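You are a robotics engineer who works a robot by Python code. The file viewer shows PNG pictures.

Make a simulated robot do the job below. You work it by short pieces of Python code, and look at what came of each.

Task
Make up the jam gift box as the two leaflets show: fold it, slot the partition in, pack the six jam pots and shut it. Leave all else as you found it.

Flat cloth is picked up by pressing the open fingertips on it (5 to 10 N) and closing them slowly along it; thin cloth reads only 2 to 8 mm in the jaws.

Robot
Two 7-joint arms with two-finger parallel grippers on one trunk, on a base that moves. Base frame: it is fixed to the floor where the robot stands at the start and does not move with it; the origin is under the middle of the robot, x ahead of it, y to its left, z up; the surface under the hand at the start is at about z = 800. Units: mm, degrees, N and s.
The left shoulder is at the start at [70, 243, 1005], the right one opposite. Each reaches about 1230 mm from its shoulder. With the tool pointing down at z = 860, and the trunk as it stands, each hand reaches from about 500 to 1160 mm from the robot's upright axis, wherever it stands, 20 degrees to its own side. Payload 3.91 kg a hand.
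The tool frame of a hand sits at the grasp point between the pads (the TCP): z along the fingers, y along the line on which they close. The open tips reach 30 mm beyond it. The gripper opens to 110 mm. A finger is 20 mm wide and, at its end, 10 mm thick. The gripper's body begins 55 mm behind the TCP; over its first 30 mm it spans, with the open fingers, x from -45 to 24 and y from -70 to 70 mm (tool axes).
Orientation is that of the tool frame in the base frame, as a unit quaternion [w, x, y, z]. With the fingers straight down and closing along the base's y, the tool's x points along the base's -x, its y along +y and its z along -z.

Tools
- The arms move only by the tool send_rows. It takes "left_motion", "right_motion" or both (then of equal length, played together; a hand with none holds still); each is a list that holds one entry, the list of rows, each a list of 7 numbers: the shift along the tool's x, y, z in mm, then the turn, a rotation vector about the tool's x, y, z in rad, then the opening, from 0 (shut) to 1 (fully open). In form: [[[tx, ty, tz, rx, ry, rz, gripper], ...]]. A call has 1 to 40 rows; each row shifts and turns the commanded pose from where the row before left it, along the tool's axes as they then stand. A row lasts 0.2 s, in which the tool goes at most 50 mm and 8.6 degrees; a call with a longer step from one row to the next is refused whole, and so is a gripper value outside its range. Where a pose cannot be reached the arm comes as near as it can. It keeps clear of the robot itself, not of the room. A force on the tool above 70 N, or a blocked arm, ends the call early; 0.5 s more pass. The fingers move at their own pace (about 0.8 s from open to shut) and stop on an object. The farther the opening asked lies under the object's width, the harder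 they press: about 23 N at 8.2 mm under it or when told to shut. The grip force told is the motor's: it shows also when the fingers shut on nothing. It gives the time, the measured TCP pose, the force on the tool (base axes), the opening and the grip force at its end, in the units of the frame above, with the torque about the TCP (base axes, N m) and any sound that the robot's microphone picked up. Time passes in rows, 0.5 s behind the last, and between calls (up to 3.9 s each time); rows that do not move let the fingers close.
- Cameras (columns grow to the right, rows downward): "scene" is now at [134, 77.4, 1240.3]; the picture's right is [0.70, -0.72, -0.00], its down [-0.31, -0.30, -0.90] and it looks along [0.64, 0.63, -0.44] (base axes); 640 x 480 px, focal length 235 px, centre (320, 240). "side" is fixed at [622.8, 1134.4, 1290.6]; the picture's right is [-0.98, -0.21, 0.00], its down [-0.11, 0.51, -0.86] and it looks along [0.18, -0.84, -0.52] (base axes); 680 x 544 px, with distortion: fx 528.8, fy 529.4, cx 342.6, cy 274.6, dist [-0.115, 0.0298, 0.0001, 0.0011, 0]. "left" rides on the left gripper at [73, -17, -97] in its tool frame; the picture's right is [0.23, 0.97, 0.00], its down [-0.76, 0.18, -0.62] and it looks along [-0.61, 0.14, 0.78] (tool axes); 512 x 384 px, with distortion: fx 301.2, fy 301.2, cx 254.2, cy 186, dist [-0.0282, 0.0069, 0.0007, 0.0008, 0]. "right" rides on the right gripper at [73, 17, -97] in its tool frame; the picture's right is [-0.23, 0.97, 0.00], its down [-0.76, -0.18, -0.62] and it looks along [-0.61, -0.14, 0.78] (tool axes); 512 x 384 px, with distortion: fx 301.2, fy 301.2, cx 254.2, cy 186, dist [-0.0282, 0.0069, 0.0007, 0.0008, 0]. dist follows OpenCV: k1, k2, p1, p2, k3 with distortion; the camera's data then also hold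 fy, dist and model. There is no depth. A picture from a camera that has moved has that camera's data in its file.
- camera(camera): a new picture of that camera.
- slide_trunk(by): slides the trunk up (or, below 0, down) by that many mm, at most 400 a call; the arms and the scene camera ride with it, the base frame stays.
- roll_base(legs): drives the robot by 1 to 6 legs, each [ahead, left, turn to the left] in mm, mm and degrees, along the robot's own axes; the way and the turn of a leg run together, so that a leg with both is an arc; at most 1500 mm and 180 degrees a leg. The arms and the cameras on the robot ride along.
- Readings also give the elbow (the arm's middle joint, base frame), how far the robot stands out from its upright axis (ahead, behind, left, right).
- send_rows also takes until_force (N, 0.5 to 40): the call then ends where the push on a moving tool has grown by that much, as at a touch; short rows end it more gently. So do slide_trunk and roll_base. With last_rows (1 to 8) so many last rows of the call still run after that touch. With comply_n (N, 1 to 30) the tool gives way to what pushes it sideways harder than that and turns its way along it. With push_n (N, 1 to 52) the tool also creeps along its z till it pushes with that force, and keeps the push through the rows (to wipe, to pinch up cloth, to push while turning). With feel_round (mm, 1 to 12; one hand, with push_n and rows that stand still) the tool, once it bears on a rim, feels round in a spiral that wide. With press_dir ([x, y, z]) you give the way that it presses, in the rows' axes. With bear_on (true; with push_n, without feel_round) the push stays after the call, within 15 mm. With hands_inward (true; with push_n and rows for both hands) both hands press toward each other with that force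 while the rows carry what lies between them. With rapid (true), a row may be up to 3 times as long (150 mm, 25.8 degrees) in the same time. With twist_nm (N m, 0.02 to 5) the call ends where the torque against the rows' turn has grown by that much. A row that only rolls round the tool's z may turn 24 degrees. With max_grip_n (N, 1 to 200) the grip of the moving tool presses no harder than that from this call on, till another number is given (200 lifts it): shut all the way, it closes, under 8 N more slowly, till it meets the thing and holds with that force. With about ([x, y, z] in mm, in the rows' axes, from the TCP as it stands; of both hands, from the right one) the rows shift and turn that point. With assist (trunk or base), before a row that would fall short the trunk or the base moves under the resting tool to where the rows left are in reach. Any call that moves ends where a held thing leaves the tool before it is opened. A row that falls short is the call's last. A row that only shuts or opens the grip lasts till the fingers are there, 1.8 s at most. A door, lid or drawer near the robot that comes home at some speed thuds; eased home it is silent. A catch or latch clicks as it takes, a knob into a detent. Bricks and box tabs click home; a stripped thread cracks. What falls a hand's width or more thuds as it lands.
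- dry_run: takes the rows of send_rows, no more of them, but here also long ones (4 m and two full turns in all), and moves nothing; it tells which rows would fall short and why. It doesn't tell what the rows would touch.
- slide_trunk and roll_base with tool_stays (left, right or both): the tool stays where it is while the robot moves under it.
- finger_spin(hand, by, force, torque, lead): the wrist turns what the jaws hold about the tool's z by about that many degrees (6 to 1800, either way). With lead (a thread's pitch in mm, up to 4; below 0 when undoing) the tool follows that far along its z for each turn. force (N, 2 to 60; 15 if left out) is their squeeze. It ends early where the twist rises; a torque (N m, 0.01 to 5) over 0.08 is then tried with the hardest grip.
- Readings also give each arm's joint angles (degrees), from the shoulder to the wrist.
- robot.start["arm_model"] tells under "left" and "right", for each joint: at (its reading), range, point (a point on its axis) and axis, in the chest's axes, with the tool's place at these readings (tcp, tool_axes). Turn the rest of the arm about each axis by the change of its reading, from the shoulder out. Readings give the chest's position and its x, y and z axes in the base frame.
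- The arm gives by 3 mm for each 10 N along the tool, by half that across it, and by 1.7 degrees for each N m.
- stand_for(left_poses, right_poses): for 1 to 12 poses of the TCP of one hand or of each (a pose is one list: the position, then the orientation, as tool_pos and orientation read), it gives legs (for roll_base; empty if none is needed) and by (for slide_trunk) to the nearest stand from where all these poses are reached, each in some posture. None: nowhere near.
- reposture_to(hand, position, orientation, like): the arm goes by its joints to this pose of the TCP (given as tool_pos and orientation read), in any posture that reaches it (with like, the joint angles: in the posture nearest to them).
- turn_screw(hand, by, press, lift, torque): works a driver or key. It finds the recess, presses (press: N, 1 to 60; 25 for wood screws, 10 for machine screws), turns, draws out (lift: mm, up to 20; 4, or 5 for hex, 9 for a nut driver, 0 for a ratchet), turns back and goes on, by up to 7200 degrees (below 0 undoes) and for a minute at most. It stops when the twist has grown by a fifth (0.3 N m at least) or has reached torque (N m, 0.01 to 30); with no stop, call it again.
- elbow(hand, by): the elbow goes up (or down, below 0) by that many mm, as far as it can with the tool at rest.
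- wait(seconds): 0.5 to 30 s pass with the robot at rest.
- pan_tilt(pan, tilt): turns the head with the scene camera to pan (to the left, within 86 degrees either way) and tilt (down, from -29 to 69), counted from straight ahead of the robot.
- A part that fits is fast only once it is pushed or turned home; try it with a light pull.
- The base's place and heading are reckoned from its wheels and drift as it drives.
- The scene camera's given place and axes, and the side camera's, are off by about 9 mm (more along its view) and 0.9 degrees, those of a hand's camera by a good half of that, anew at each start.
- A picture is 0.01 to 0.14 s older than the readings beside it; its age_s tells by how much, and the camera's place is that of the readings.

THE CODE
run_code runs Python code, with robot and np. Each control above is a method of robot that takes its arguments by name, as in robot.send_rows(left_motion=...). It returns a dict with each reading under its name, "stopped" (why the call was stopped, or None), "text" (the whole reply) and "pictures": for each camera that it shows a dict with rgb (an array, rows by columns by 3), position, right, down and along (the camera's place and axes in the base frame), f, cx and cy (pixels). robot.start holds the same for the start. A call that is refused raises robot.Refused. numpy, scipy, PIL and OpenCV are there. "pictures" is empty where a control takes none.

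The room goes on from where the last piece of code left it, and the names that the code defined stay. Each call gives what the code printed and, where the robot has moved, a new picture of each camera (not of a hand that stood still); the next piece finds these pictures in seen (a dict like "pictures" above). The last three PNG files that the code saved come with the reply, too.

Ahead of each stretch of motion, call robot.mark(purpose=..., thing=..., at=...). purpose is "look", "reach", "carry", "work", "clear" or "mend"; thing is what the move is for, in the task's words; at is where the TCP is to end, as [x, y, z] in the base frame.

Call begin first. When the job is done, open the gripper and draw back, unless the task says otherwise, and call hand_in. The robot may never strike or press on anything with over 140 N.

Request:
begin()

```text
The code runs in /workdir/runs/start0.
time: 0.0
left_tool_pos: [473.8, 511.5, 991.2]
left_orientation: [0.001, -0.001, 1.0, 0.0]
left_ft_force: [0.1, 0.6, 0.1]
left_moment: [0.01, 0.02, 0.04]
left_opening: 109.9
left_gripper_force: 0.0
left_joint angles: [2.7, 84.7, 25.1, 129.9, 103.9, -114.3, 41.8]
left_elbow: [104.9, 782.1, 973.2]
right_tool_pos: [783.5, 66.3, 1041.5]
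right_orientation: [0.0, 0.001, 1.0, 0.001]
right_ft_force: [-0.3, -0.7, 0.0]
right_moment: [0.0, -0.01, 0.0]
right_opening: 110.0
right_gripper_force: 0.1
right_joint angles: [95.3, 17.6, -71.9, 87.9, -85.7, 109.5, -108.2]
right_elbow: [591.4, -373.2, 1064.2]
trunk travel left (down, up): [-450.0, 490.0]
robot x, y, heading: [2.5, -0.4, 0.1]
stands out: [840.0, 270.0, 874.0, 458.0]
chest position: [8.8, 3.2, 1004.6]
chest axes: [[1.0, 0.0, -0.008], [0.0, 1.0, -0.004], [0.008, 0.004, 1.0]]
head pan, tilt: [44.4, 25.4]
at 0 s; pictures: scene, right, left, side
```

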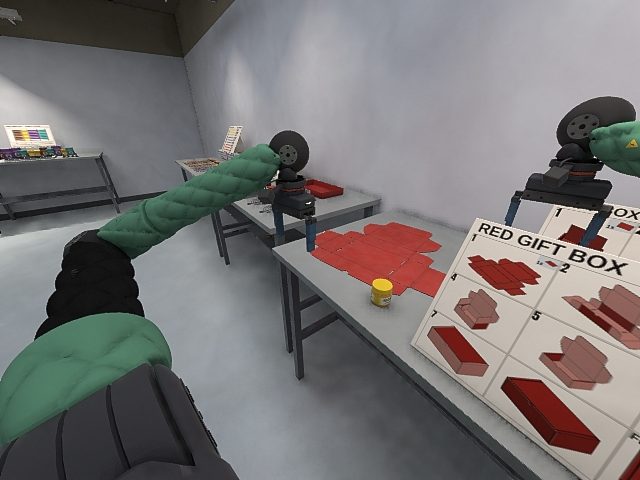

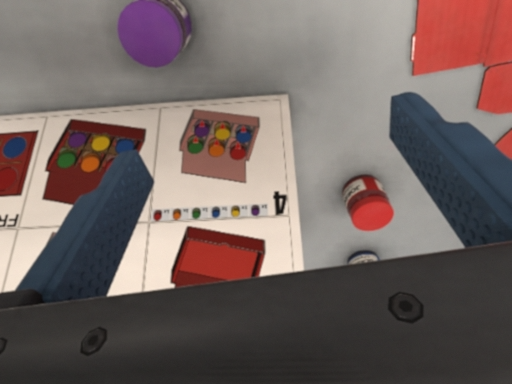

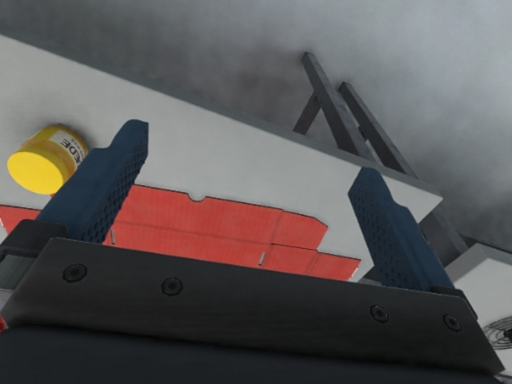

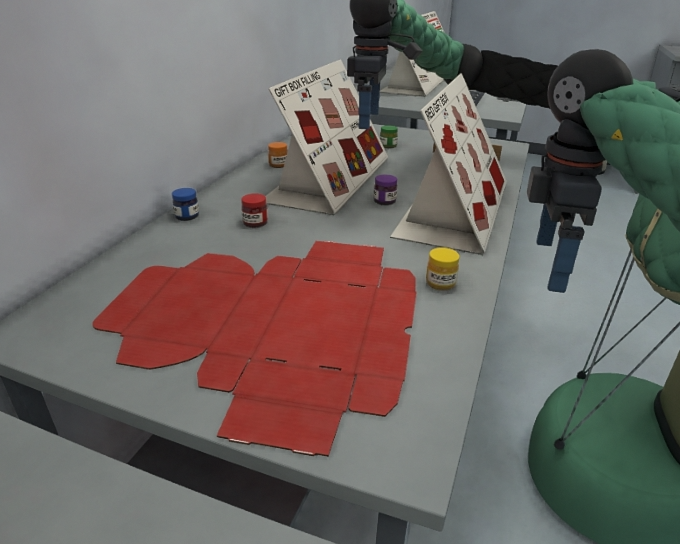

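```python
from PIL import Image
import os, json
s=robot.start
print(s.keys())
print(s['text'] if 'text' in s else '')
for k,p in s['pictures'].items():
    print(k,{kk:(vv if kk!='rgb' else vv.shape) for kk,vv in p.items()})
    Image.fromarray(p['rgb']).save(f'start_{k}.png')
print(s['arm_model'])
print(os.getcwd(), os.listdir('.'))
print([m for m in dir(robot) if not m.startswith('_')])
```

```text
dict_keys(['stopped', 'text', 'time', 'left_tool_pos', 'left_orientation', 'left_ft_force', 'left_moment', 'left_opening', 'left_gripper_force', 'left_joint angles', 'left_elbow', 'right_tool_pos', 'right_orientation', 'right_ft_force', 'right_moment', 'right_opening', 'right_gripper_force', 'right_joint angles', 'right_elbow', 'trunk travel left (down, up)', 'robot x, y, heading', 'stands out', 'chest position', 'chest axes', 'head pan, tilt', 'pictures', 'arm_model'])
time: 0.0
left_tool_pos: [473.8, 511.5, 991.2]
left_orientation: [0.001, -0.001, 1.0, 0.0]
left_ft_force: [0.1, 0.6, 0.1]
left_moment: [0.01, 0.02, 0.04]
left_opening: 109.9
left_gripper_force: 0.0
left_joint angles: [2.7, 84.7, 25.1, 129.9, 103.9, -114.3, 41.8]
left_elbow: [104.9, 782.1, 973.2]
right_tool_pos: [783.5, 66.3, 1041.5]
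right_orientation: [0.0, 0.001, 1.0, 0.001]
right_ft_force: [-0.3, -0.7, 0.0]
right_moment: [0.0, -0.01, 0.0]
right_opening: 110.0
right_gripper_force: 0.1
right_joint angles: [95.3, 17.6, -71.9, 87.9, -85.7, 109.5, -108.2]
right_elbow: [591.4, -373.2, 1064.2]
trunk travel left (down, up): [-450.0, 490.0]
robot x, y, heading: [2.5, -0.4, 0.1]
stands out: [840.0, 270.0, 874.0, 458.0]
chest position: [8.8, 3.2, 1004.6]
chest axes: [[1.0, 0.0, -0.008], [0.0, 1.0, -0.004], [0.008, 0.004, 1.0]]
head pan, tilt: [44.4, 25.4]
scene {'position': array([ 134. ,   77.4, 1240.3]), 'right': array([ 0.699 , -0.7151, -0.0028]), 'down': array([-0.3135, -0.303 , -0.8999]), 'along': array([ 0.6427,  0.63  , -0.436 ]), 'f': 234.8, 'cx': 320.0, 'cy': 240.0, 'age_s': 0.024, 'rgb': (480, 640, 3)}
right {'position': array([ 708.4,   82. , 1137.6]), 'right': array([ 0.227 ,  0.9739, -0.0022]), 'down': array([ 0.7622, -0.1762,  0.6229]), 'along': array([ 0.6062, -0.143 , -0.7823]), 'f': 301.2, 'cx': 254.2, 'cy': 186.0, 'fy': 301.2, 'dist': array([-0.0282,  0.0069,  0.0007,  0.0008,  0.    ]), 'model': 'radial', 'age_s': 0.042, 'rgb': (384, 512, 3)}
left {'position': array([ 401.2,  494.9, 1087.8]), 'right': array([-2.282e-01,  9.736e-01,  1.000e-04]), 'down': array([0.7621, 0.1785, 0.6224]), 'along': array([ 0.6059,  0.1421, -0.7827]), 'f': 301.2, 'cx': 254.2, 'cy': 186.0, 'fy': 301.2, 'dist': array([-0.0282,  0.0069,  0.0007,  0.0008,  0.    ]), 'model': 'radial', 'age_s': 0.032, 'rgb': (384, 512, 3)}
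side {'position': array([ 622.8, 1134.4, 1290.6]), 'right': array([-0.9784, -0.2069,  0.    ]), 'down': array([-0.1072,  0.5066, -0.8555]), 'along': array([ 0.177 , -0.837 , -0.5178]), 'f': 528.8, 'cx': 342.6, 'cy': 274.6, 'fy': 529.4, 'dist': array([-1.15e-01,  2.98e-02,  1.00e-04,  1.10e-03,  0.00e+00]), 'model': 'radial', 'age_s': 0.113, 'rgb': (544, 680, 3)}
{'left': {'at': [2.66, 84.73, 25.05, 129.94, 103.94, -114.3, 41.84], 'range': [[-66.0, 170.0], [-23.0, 147.0], [-147.0, 147.0], [2.0, 144.0], [-164.0, 164.0], [-115.0, 115.0], [-172.0, 172.0]], 'point': [[61.9, 151.9, 1.8], [61.9, 238.5, 2.2], [62.7, 400.1, -12.1], [97.3, 778.6, -27.8], [226.0, 710.2, 47.5], [454.3, 502.8, 189.1], [455.2, 503.2, 134.1]], 'axis': [[0.0, -1.0, -0.004], [0.9985, -0.0002, 0.0544], [-0.005, -0.9961, 0.0878], [0.4719, -0.0798, -0.878], [-0.6728, 0.6111, -0.4171], [-0.6667, -0.7451, -0.0163], [-0.0155, -0.008, 0.9998]], 'slides': [False, False, False, False, False, False, False], 'tcp': [457.3, 504.3, -0.9], 'tool_axes': [[-0.9999, -0.0003, -0.0155], [-0.0004, 1.0, 0.0079], [0.0155, 0.008, -0.9998]]}, 'right': {'at': [95.31, 17.62, -71.88, 87.95, -85.73, 109.51, -108.16], 'range': [[-66.0, 170.0], [-23.0, 147.0], [-147.0, 147.0], [2.0, 144.0], [-164.0, 164.0], [-115.0, 115.0], [-172.0, 172.0]], 'point': [[61.9, -159.9, 0.6], [61.9, -246.5, 0.3], [215.8, -295.7, 15.6], [584.2, -376.8, 64.1], [665.2, -246.6, 122.3], [763.2, 56.6, 239.4], [764.0, 57.0, 184.4]], 'axis': [[0.0, -1.0, -0.004], [0.1005, 0.004, -0.9949], [0.9483, -0.303, 0.0946], [-0.1891, -0.3002, 0.935], [0.2887, 0.8931, 0.3451], [-0.95, 0.3119, -0.0124], [0.0155, 0.0073, -0.9999]], 'slides': [False, False, False, False, False, False, False], 'tcp': [766.1, 58.0, 49.4], 'tool_axes': [[-0.9999, 0.0003, -0.0155], [0.0002, 1.0,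 0.0073], [0.0155, 0.0073, -0.9999]]}}
/workdir/runs/start0 ['start_scene.png', 'start_side.png', 'now.json', '.link', '.new', '.mark', '.shown', 'start_right.png', 'printed.txt', 'start_left.png', 'pics']
['Refused', 'start']
at 0 s; pictures: start_right.png, start_left.png, start_side.png
```

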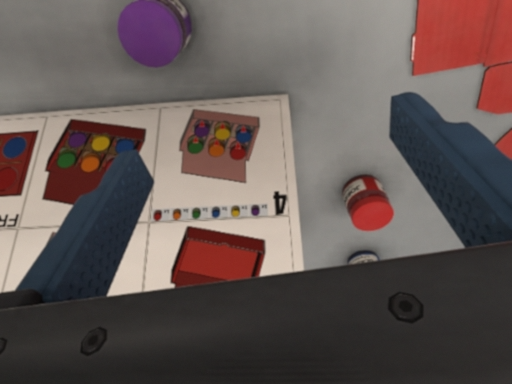

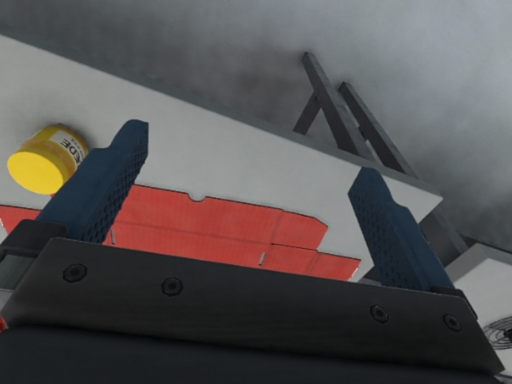

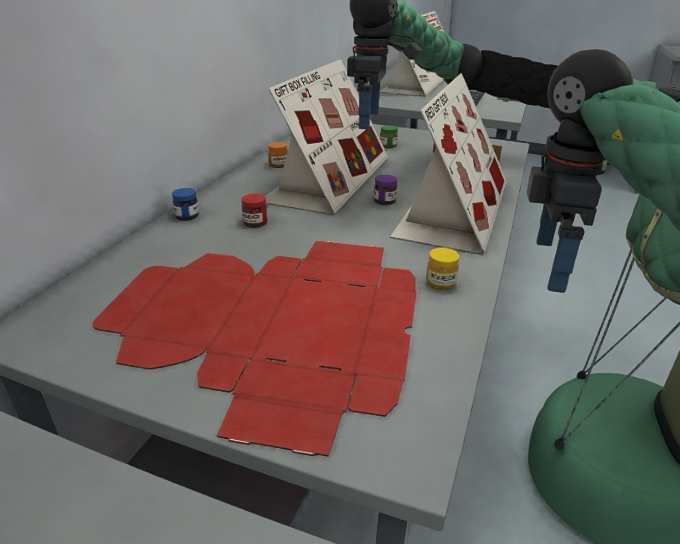

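```python
def up(p,name,box=None,k=3):
    im=Image.fromarray(p['rgb'] if isinstance(p,dict) else p)
    if box: im=im.crop(box)
    im=im.resize((int(im.width*k),int(im.height*k)),Image.LANCZOS)
    im.save(name)
robot.mark(purpose="look",thing="the two leaflets",at=[783.5,66.3,1041.5])
r=robot.pan_tilt(pan=-5,tilt=30)
print(r['text'])
c=robot.camera(camera='scene')
p=c['pictures']['scene']
up(p,'a.png',None,2)
```

```text
time: 1.6
left_tool_pos: [472.6, 512.0, 990.8]
left_orientation: [0.0, -0.001, 1.0, 0.0]
left_ft_force: [-0.2, 0.5, 0.4]
left_moment: [0.0, -0.02, -0.02]
left_opening: 109.9
left_gripper_force: 0.0
left_joint angles: [2.7, 84.6, 25.1, 129.9, 103.9, -114.4, 41.8]
left_elbow: [104.5, 781.6, 973.6]
right_tool_pos: [783.8, 66.4, 1041.5]
right_orientation: [-0.001, 0.001, 1.0, 0.0]
right_ft_force: [0.1, 0.3, 0.6]
right_moment: [0.01, -0.04, 0.03]
right_opening: 110.0
right_gripper_force: 0.0
right_joint angles: [95.3, 17.6, -71.9, 87.9, -85.7, 109.6, -108.2]
right_elbow: [591.5, -370.0, 1067.4]
trunk travel left (down, up): [-450.0, 490.0]
robot x, y, heading: [2.5, -0.4, 0.1]
stands out: [841.0, 270.0, 874.0, 457.0]
chest position: [8.8, 3.2, 1004.6]
chest axes: [[1.0, 0.0, -0.008], [0.0, 1.0, -0.004], [0.008, 0.004, 1.0]]
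head pan, tilt: [-5.1, 30.0]
at 2 s; pictures: scene, side, a.png
```

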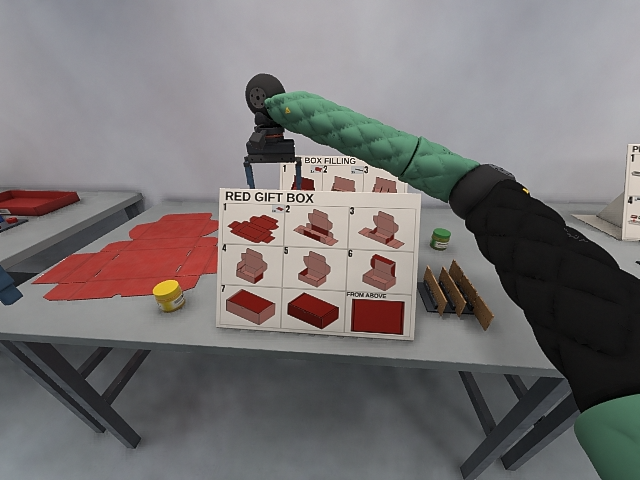

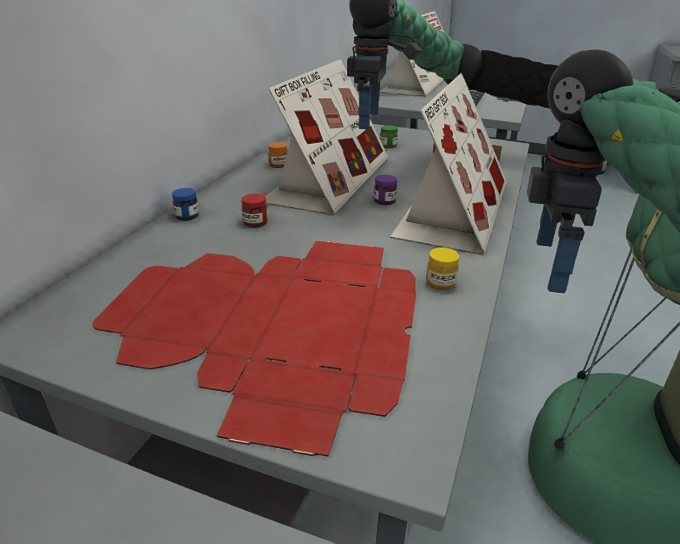

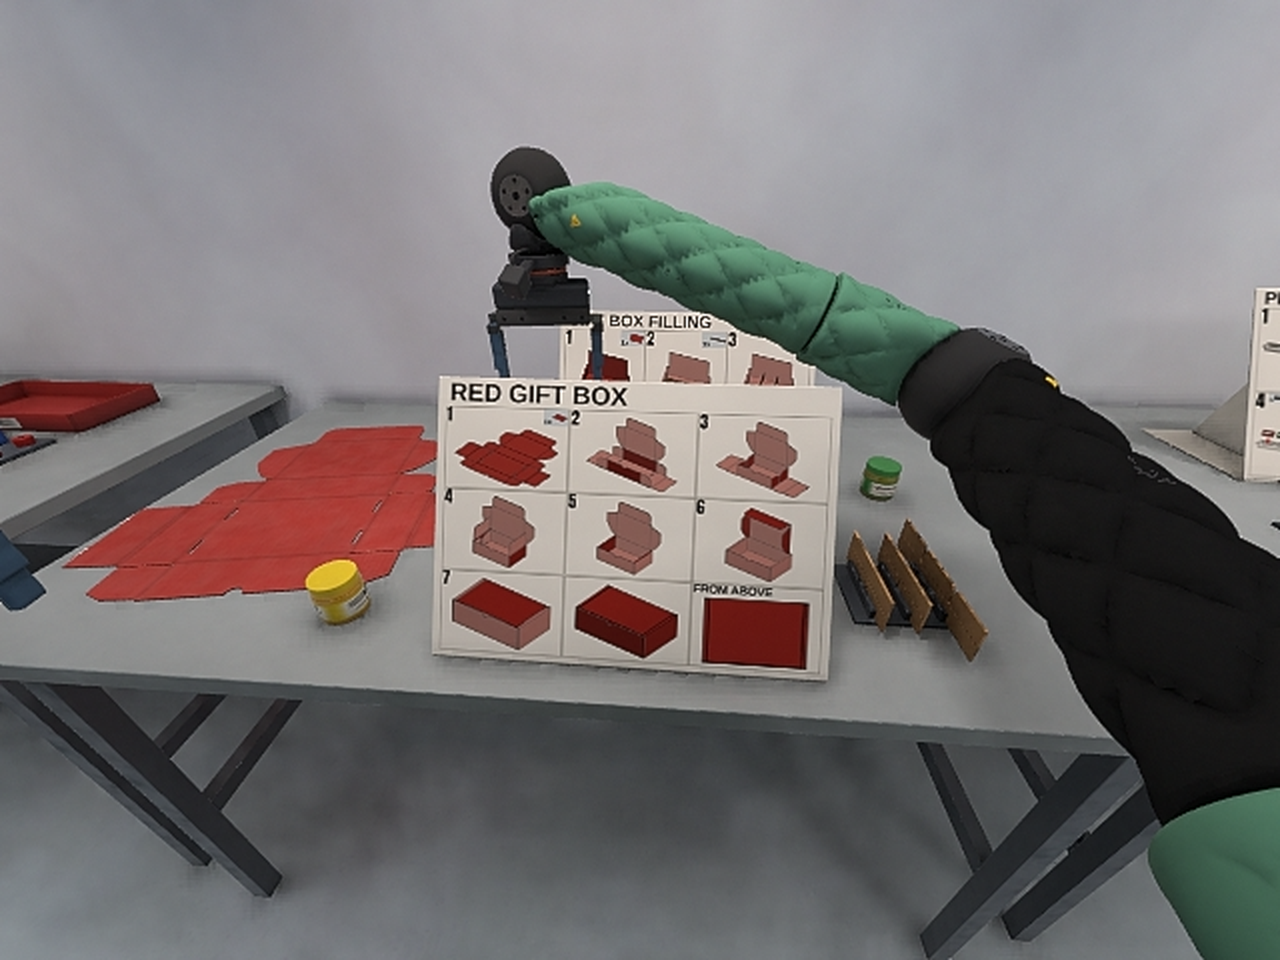

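```python
import cv2
def cam(name,n=1):
    ps=[robot.camera(camera=name)['pictures'][name] for _ in range(n)]
    p=dict(ps[0])
    p['rgb']=np.mean([q['rgb'].astype(float) for q in ps],0).round().astype(np.uint8)
    return p
P0=cam('scene',6); R0=cam('right',6); S0=cam('side',6); L0=cam('left',4)
up(P0,'a.png',(210,180,430,345),6)
up(s['pictures']['scene'],'b.png',(400,195,640,480),5)
up(np.rot90(R0['rgb'],2).copy(),'c.png',(190,60,512,330),4)
```

```text
at 2 s; pictures: a.png, b.png, c.png
```

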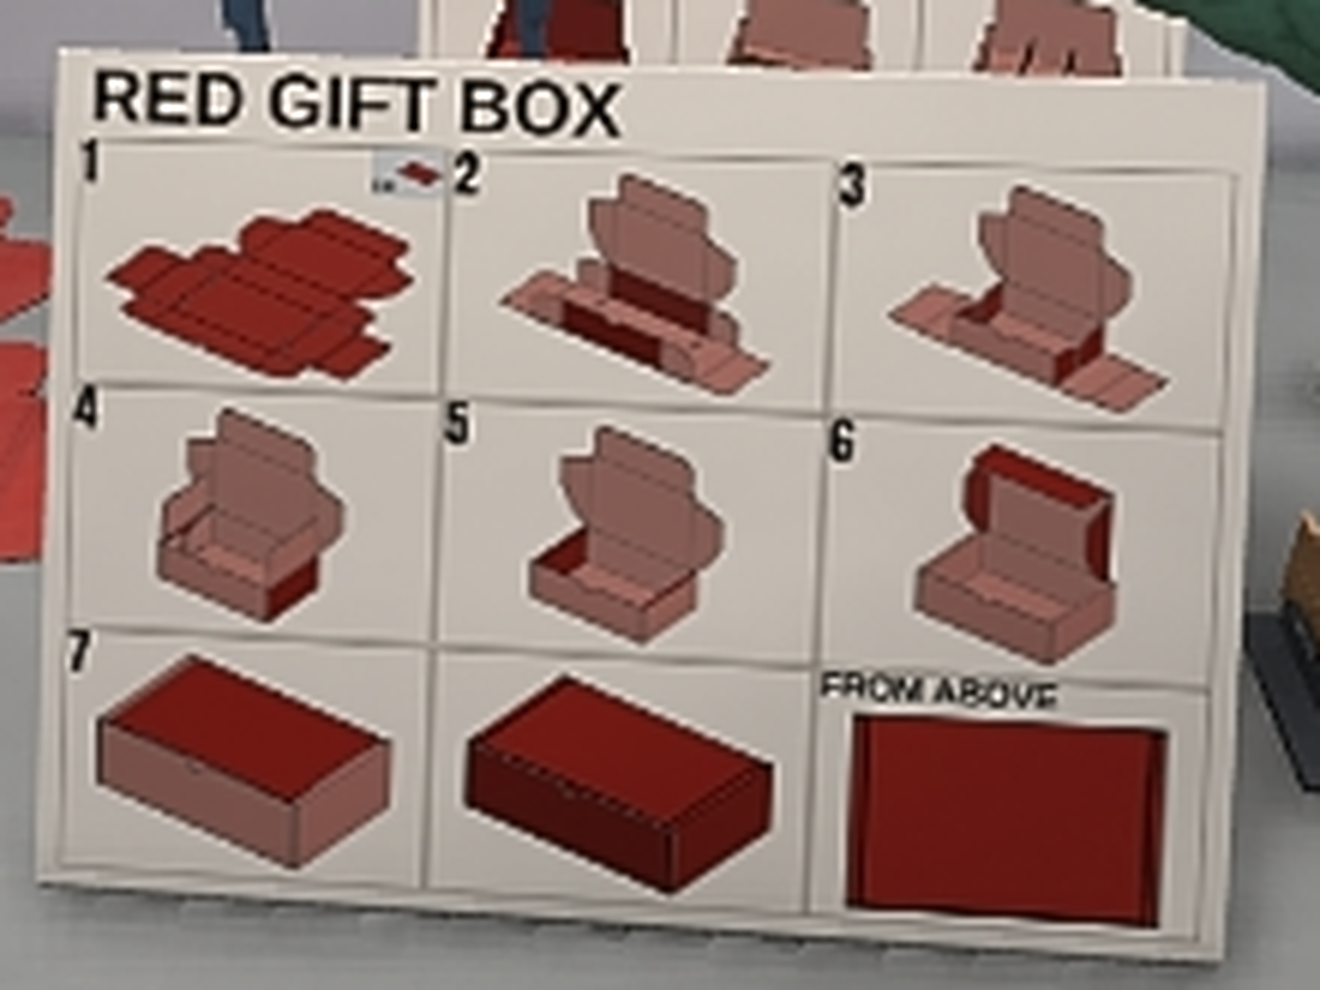

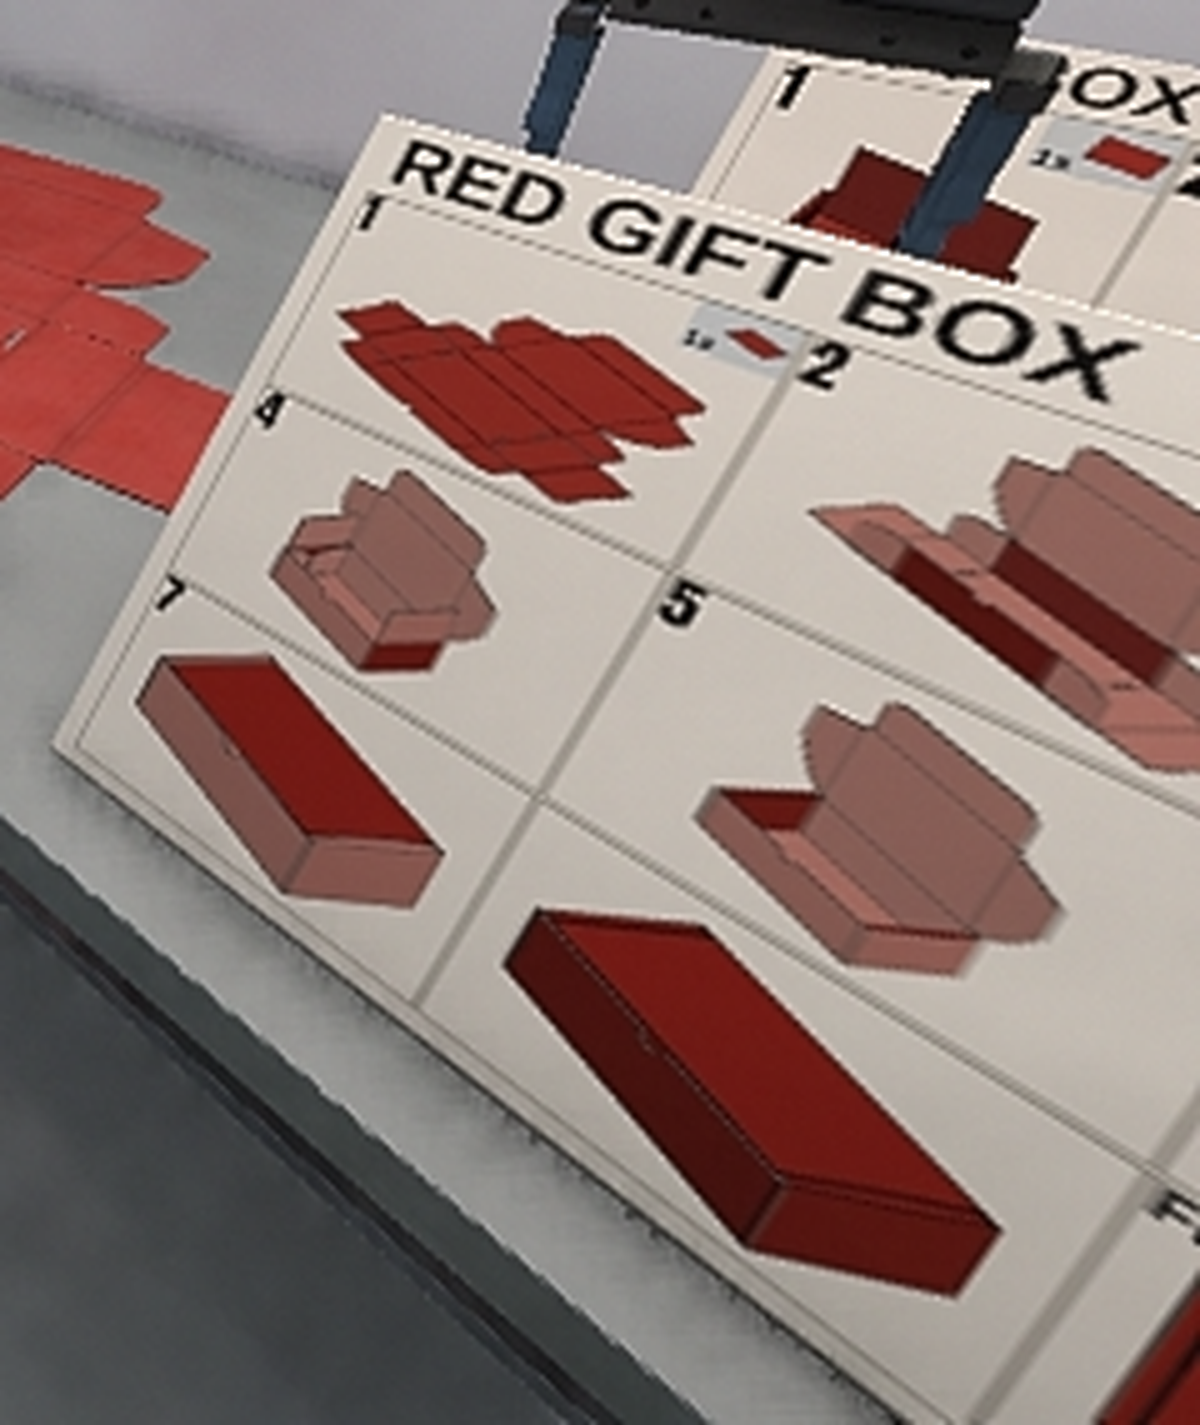

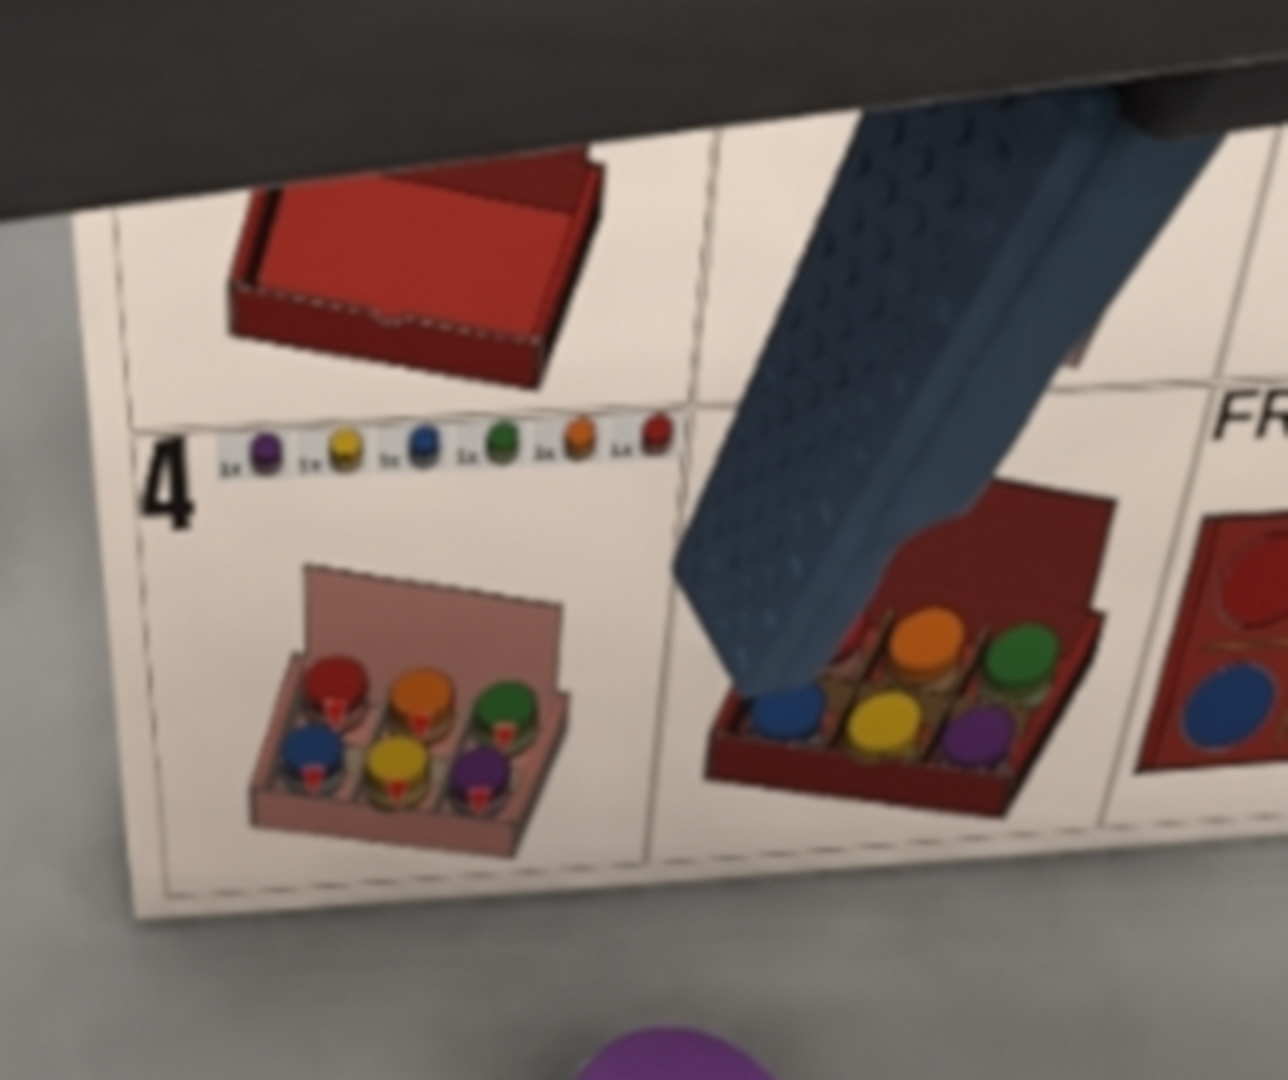

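```python
from scipy.spatial.transform import Rotation as Rot
def K_of(p):
    return np.array([[p['f'],0,p['cx']],[0,p.get('fy',p['f']),p['cy']],[0,0,1.]]), np.array(p.get('dist',np.zeros(5)),float)
def Rc(p): 
    M=np.array([p['right'],p['down'],p['along']],float)
    u,_,vt=np.linalg.svd(M); return u@vt
def proj(p,X):
    X=np.atleast_2d(np.array(X,float))
    K,d=K_of(p)
    Y=(X-p['position'])@Rc(p).T
    x=Y[:,0]/Y[:,2]; y=Y[:,1]/Y[:,2]
    r2=x*x+y*y
    k=1+d[0]*r2+d[1]*r2**2+d[4]*r2**3
    xd=x*k+2*d[2]*x*y+d[3]*(r2+2*x*x); yd=y*k+d[2]*(r2+2*y*y)+2*d[3]*x*y
    return np.c_[K[0,0]*xd+K[0,2],K[1,1]*yd+K[1,2]]
def ray(p,uv):
    K,d=K_of(p)
    n=cv2.undistortPoints(np.array(uv,float).reshape(-1,1,2),K,d).reshape(-1,2)
    v=np.c_[n,np.ones(len(n))]@Rc(p)
    return v/np.linalg.norm(v,axis=1)[:,None]
def onz(p,uv,z=800):
    v=ray(p,uv); t=(z-p['position'][2])/v[:,2]
    return p['position']+v*t[:,None]
def tri(obs):
    A=np.zeros((3,3)); b=np.zeros(3)
    for p,uv in obs:
        v=ray(p,uv)[0]; M=np.eye(3)-np.outer(v,v); A+=M; b+=M@p['position']
    X=np.linalg.solve(A,b)
    return X,[np.round(proj(p,X)[0]-uv,1) for p,uv in obs]
def ortho(p,x0,x1,y0,y1,z=800,k=1.5,grid=50,name=None):
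    # picture: up = +x, right = -y
    W=int((y1-y0)*k); H=int((x1-x0)*k)
    yy=y1-(np.arange(W)+.5)/k; xx=x1-(np.arange(H)+.5)/k
    Y,X=np.meshgrid(yy,xx)
    uv=proj(p,np.c_[X.ravel(),Y.ravel(),np.full(X.size,z)]).reshape(H,W,2).astype(np.float32)
    im=cv2.remap(p['rgb'],uv[...,0],uv[...,1],cv2.INTER_CUBIC)
    if grid:
        for x in range(int(np.ceil(x0/grid))*grid,int(x1)+1,grid):
            r=int((x1-x)*k); cv2.line(im,(0,r),(12,r),(255,255,0),1); cv2.putText(im,str(x),(14,r+4),0,0.4,(255,255,0),1)
            for y in range(int(np.ceil(y0/grid))*grid,int(y1)+1,grid):
                c=int((y1-y)*k); cv2.drawMarker(im,(c,r),(255,255,0),cv2.MARKER_CROSS,5,1)
        for y in range(int(np.ceil(y0/grid))*grid,int(y1)+1,grid):
            c=int((y1-y)*k); cv2.putText(im,str(y),(c-12,12),0,0.4,(255,255,0),1)
    if name: Image.fromarray(im).save(name)
    return im
up(S0,'a.png',(80,220,480,480),3.5)
ortho(S0,400,1200,100,900,name='b.png')
ortho(s['pictures']['scene'],400,1200,100,900,name='c.png');
```

```text
at 2 s; pictures: a.png, b.png, c.png
```

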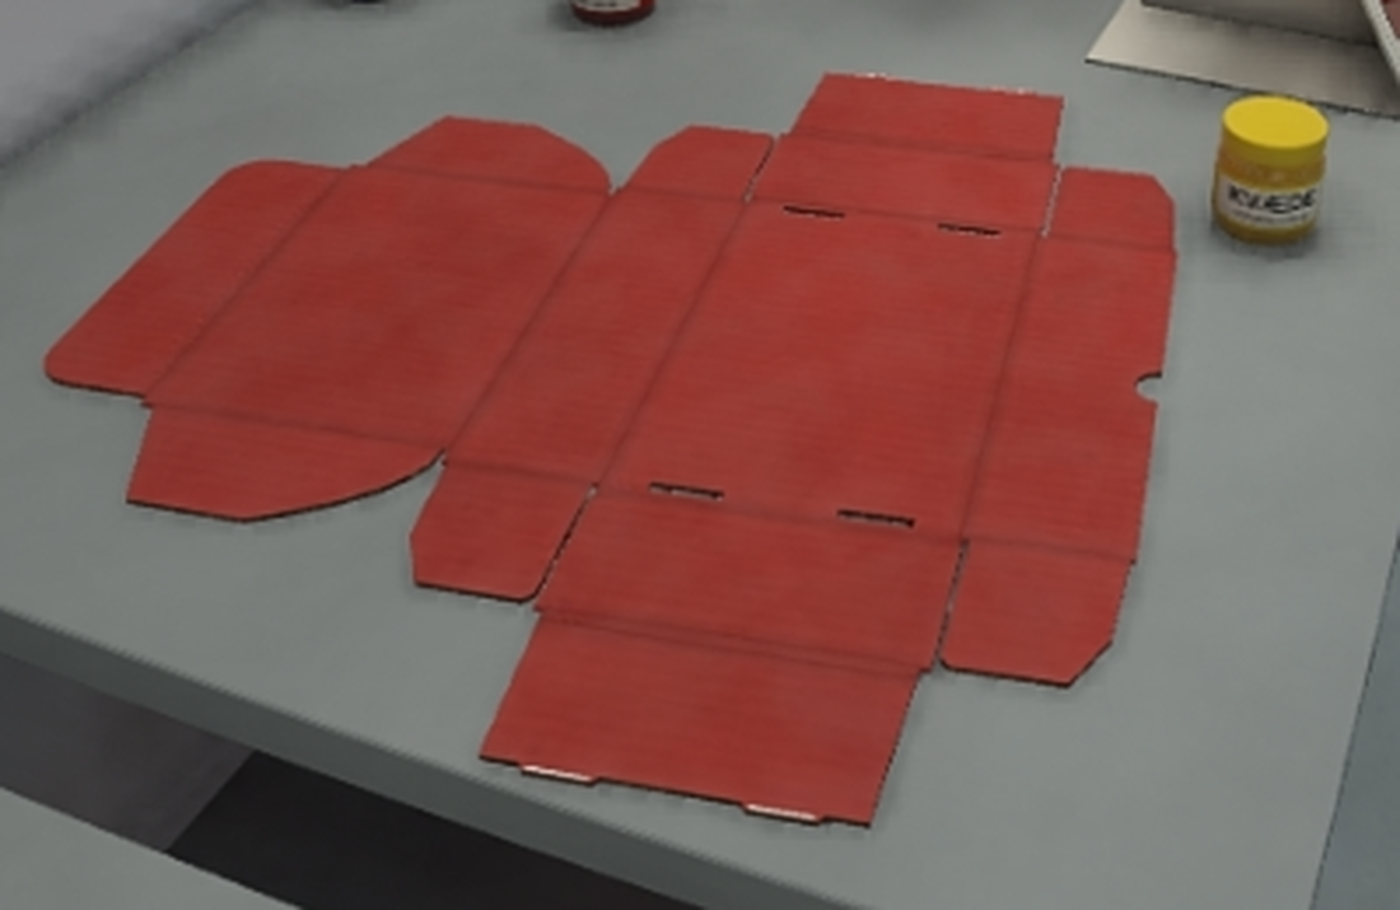

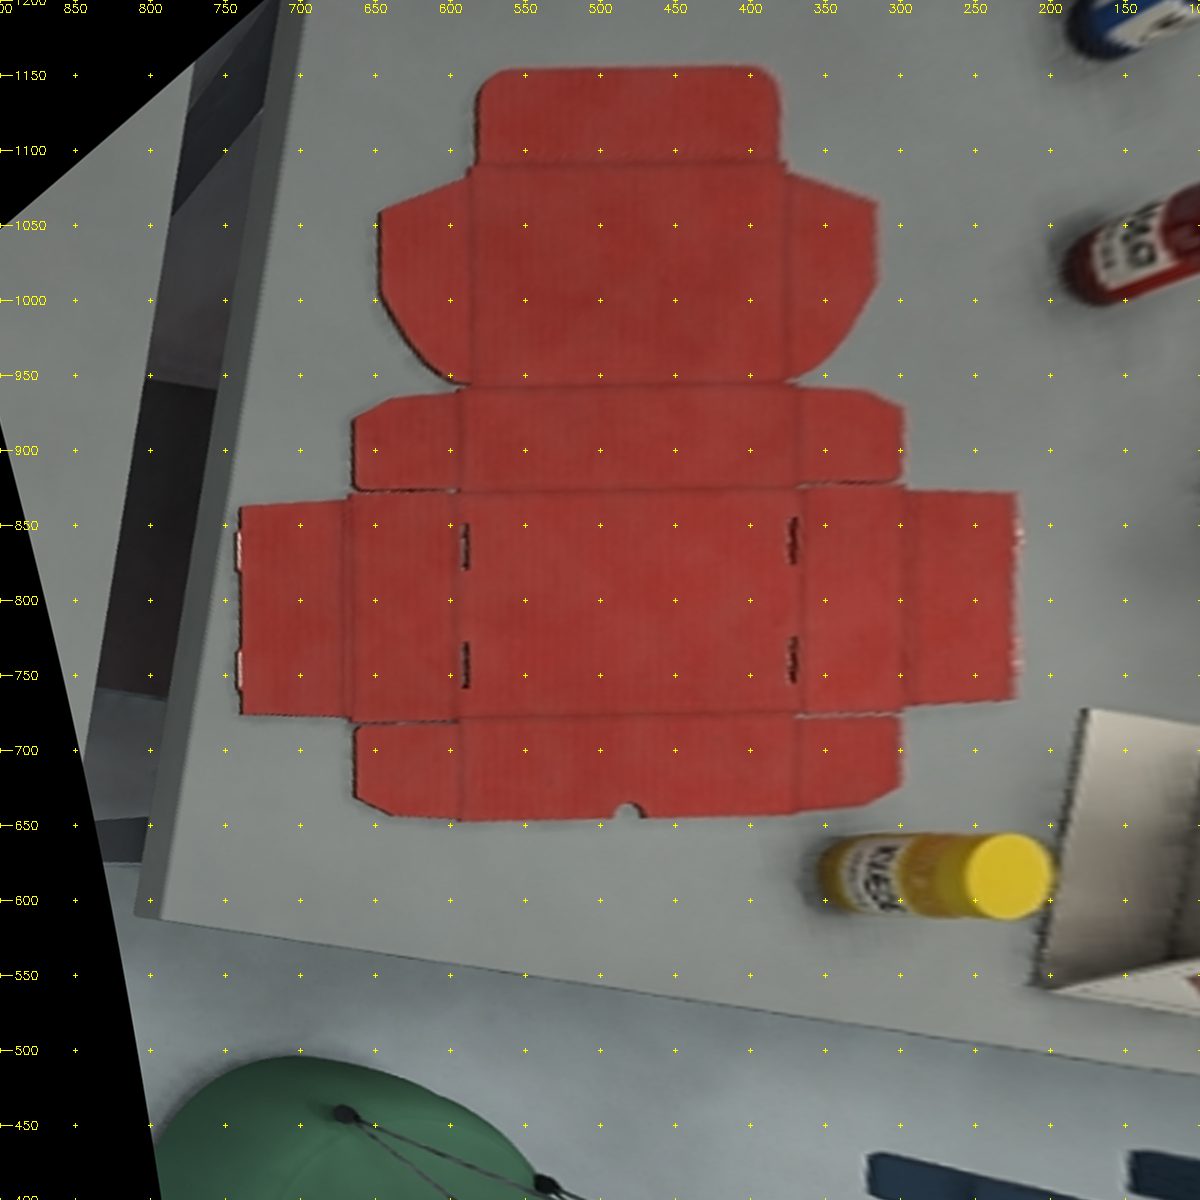

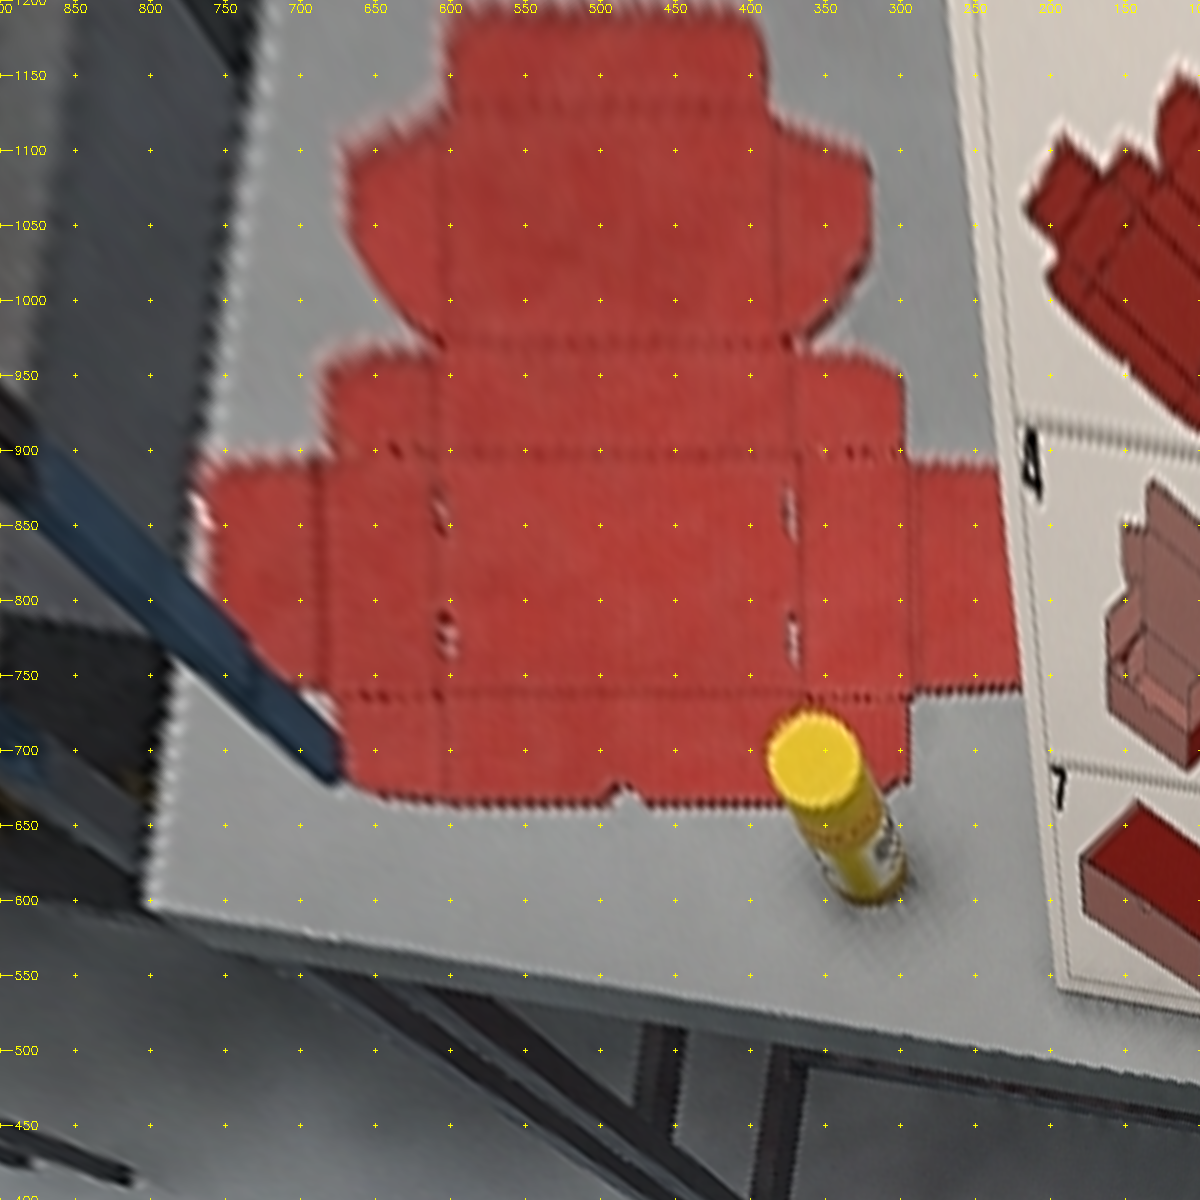

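```python
up(S0,'a.png',(150,0,560,300),3.4)
up(S0,'b.png',(500,40,680,310),5)
up(P0,'c.png',(400,215,520,345),9)
```

```text
at 2 s; pictures: a.png, b.png, c.png
```

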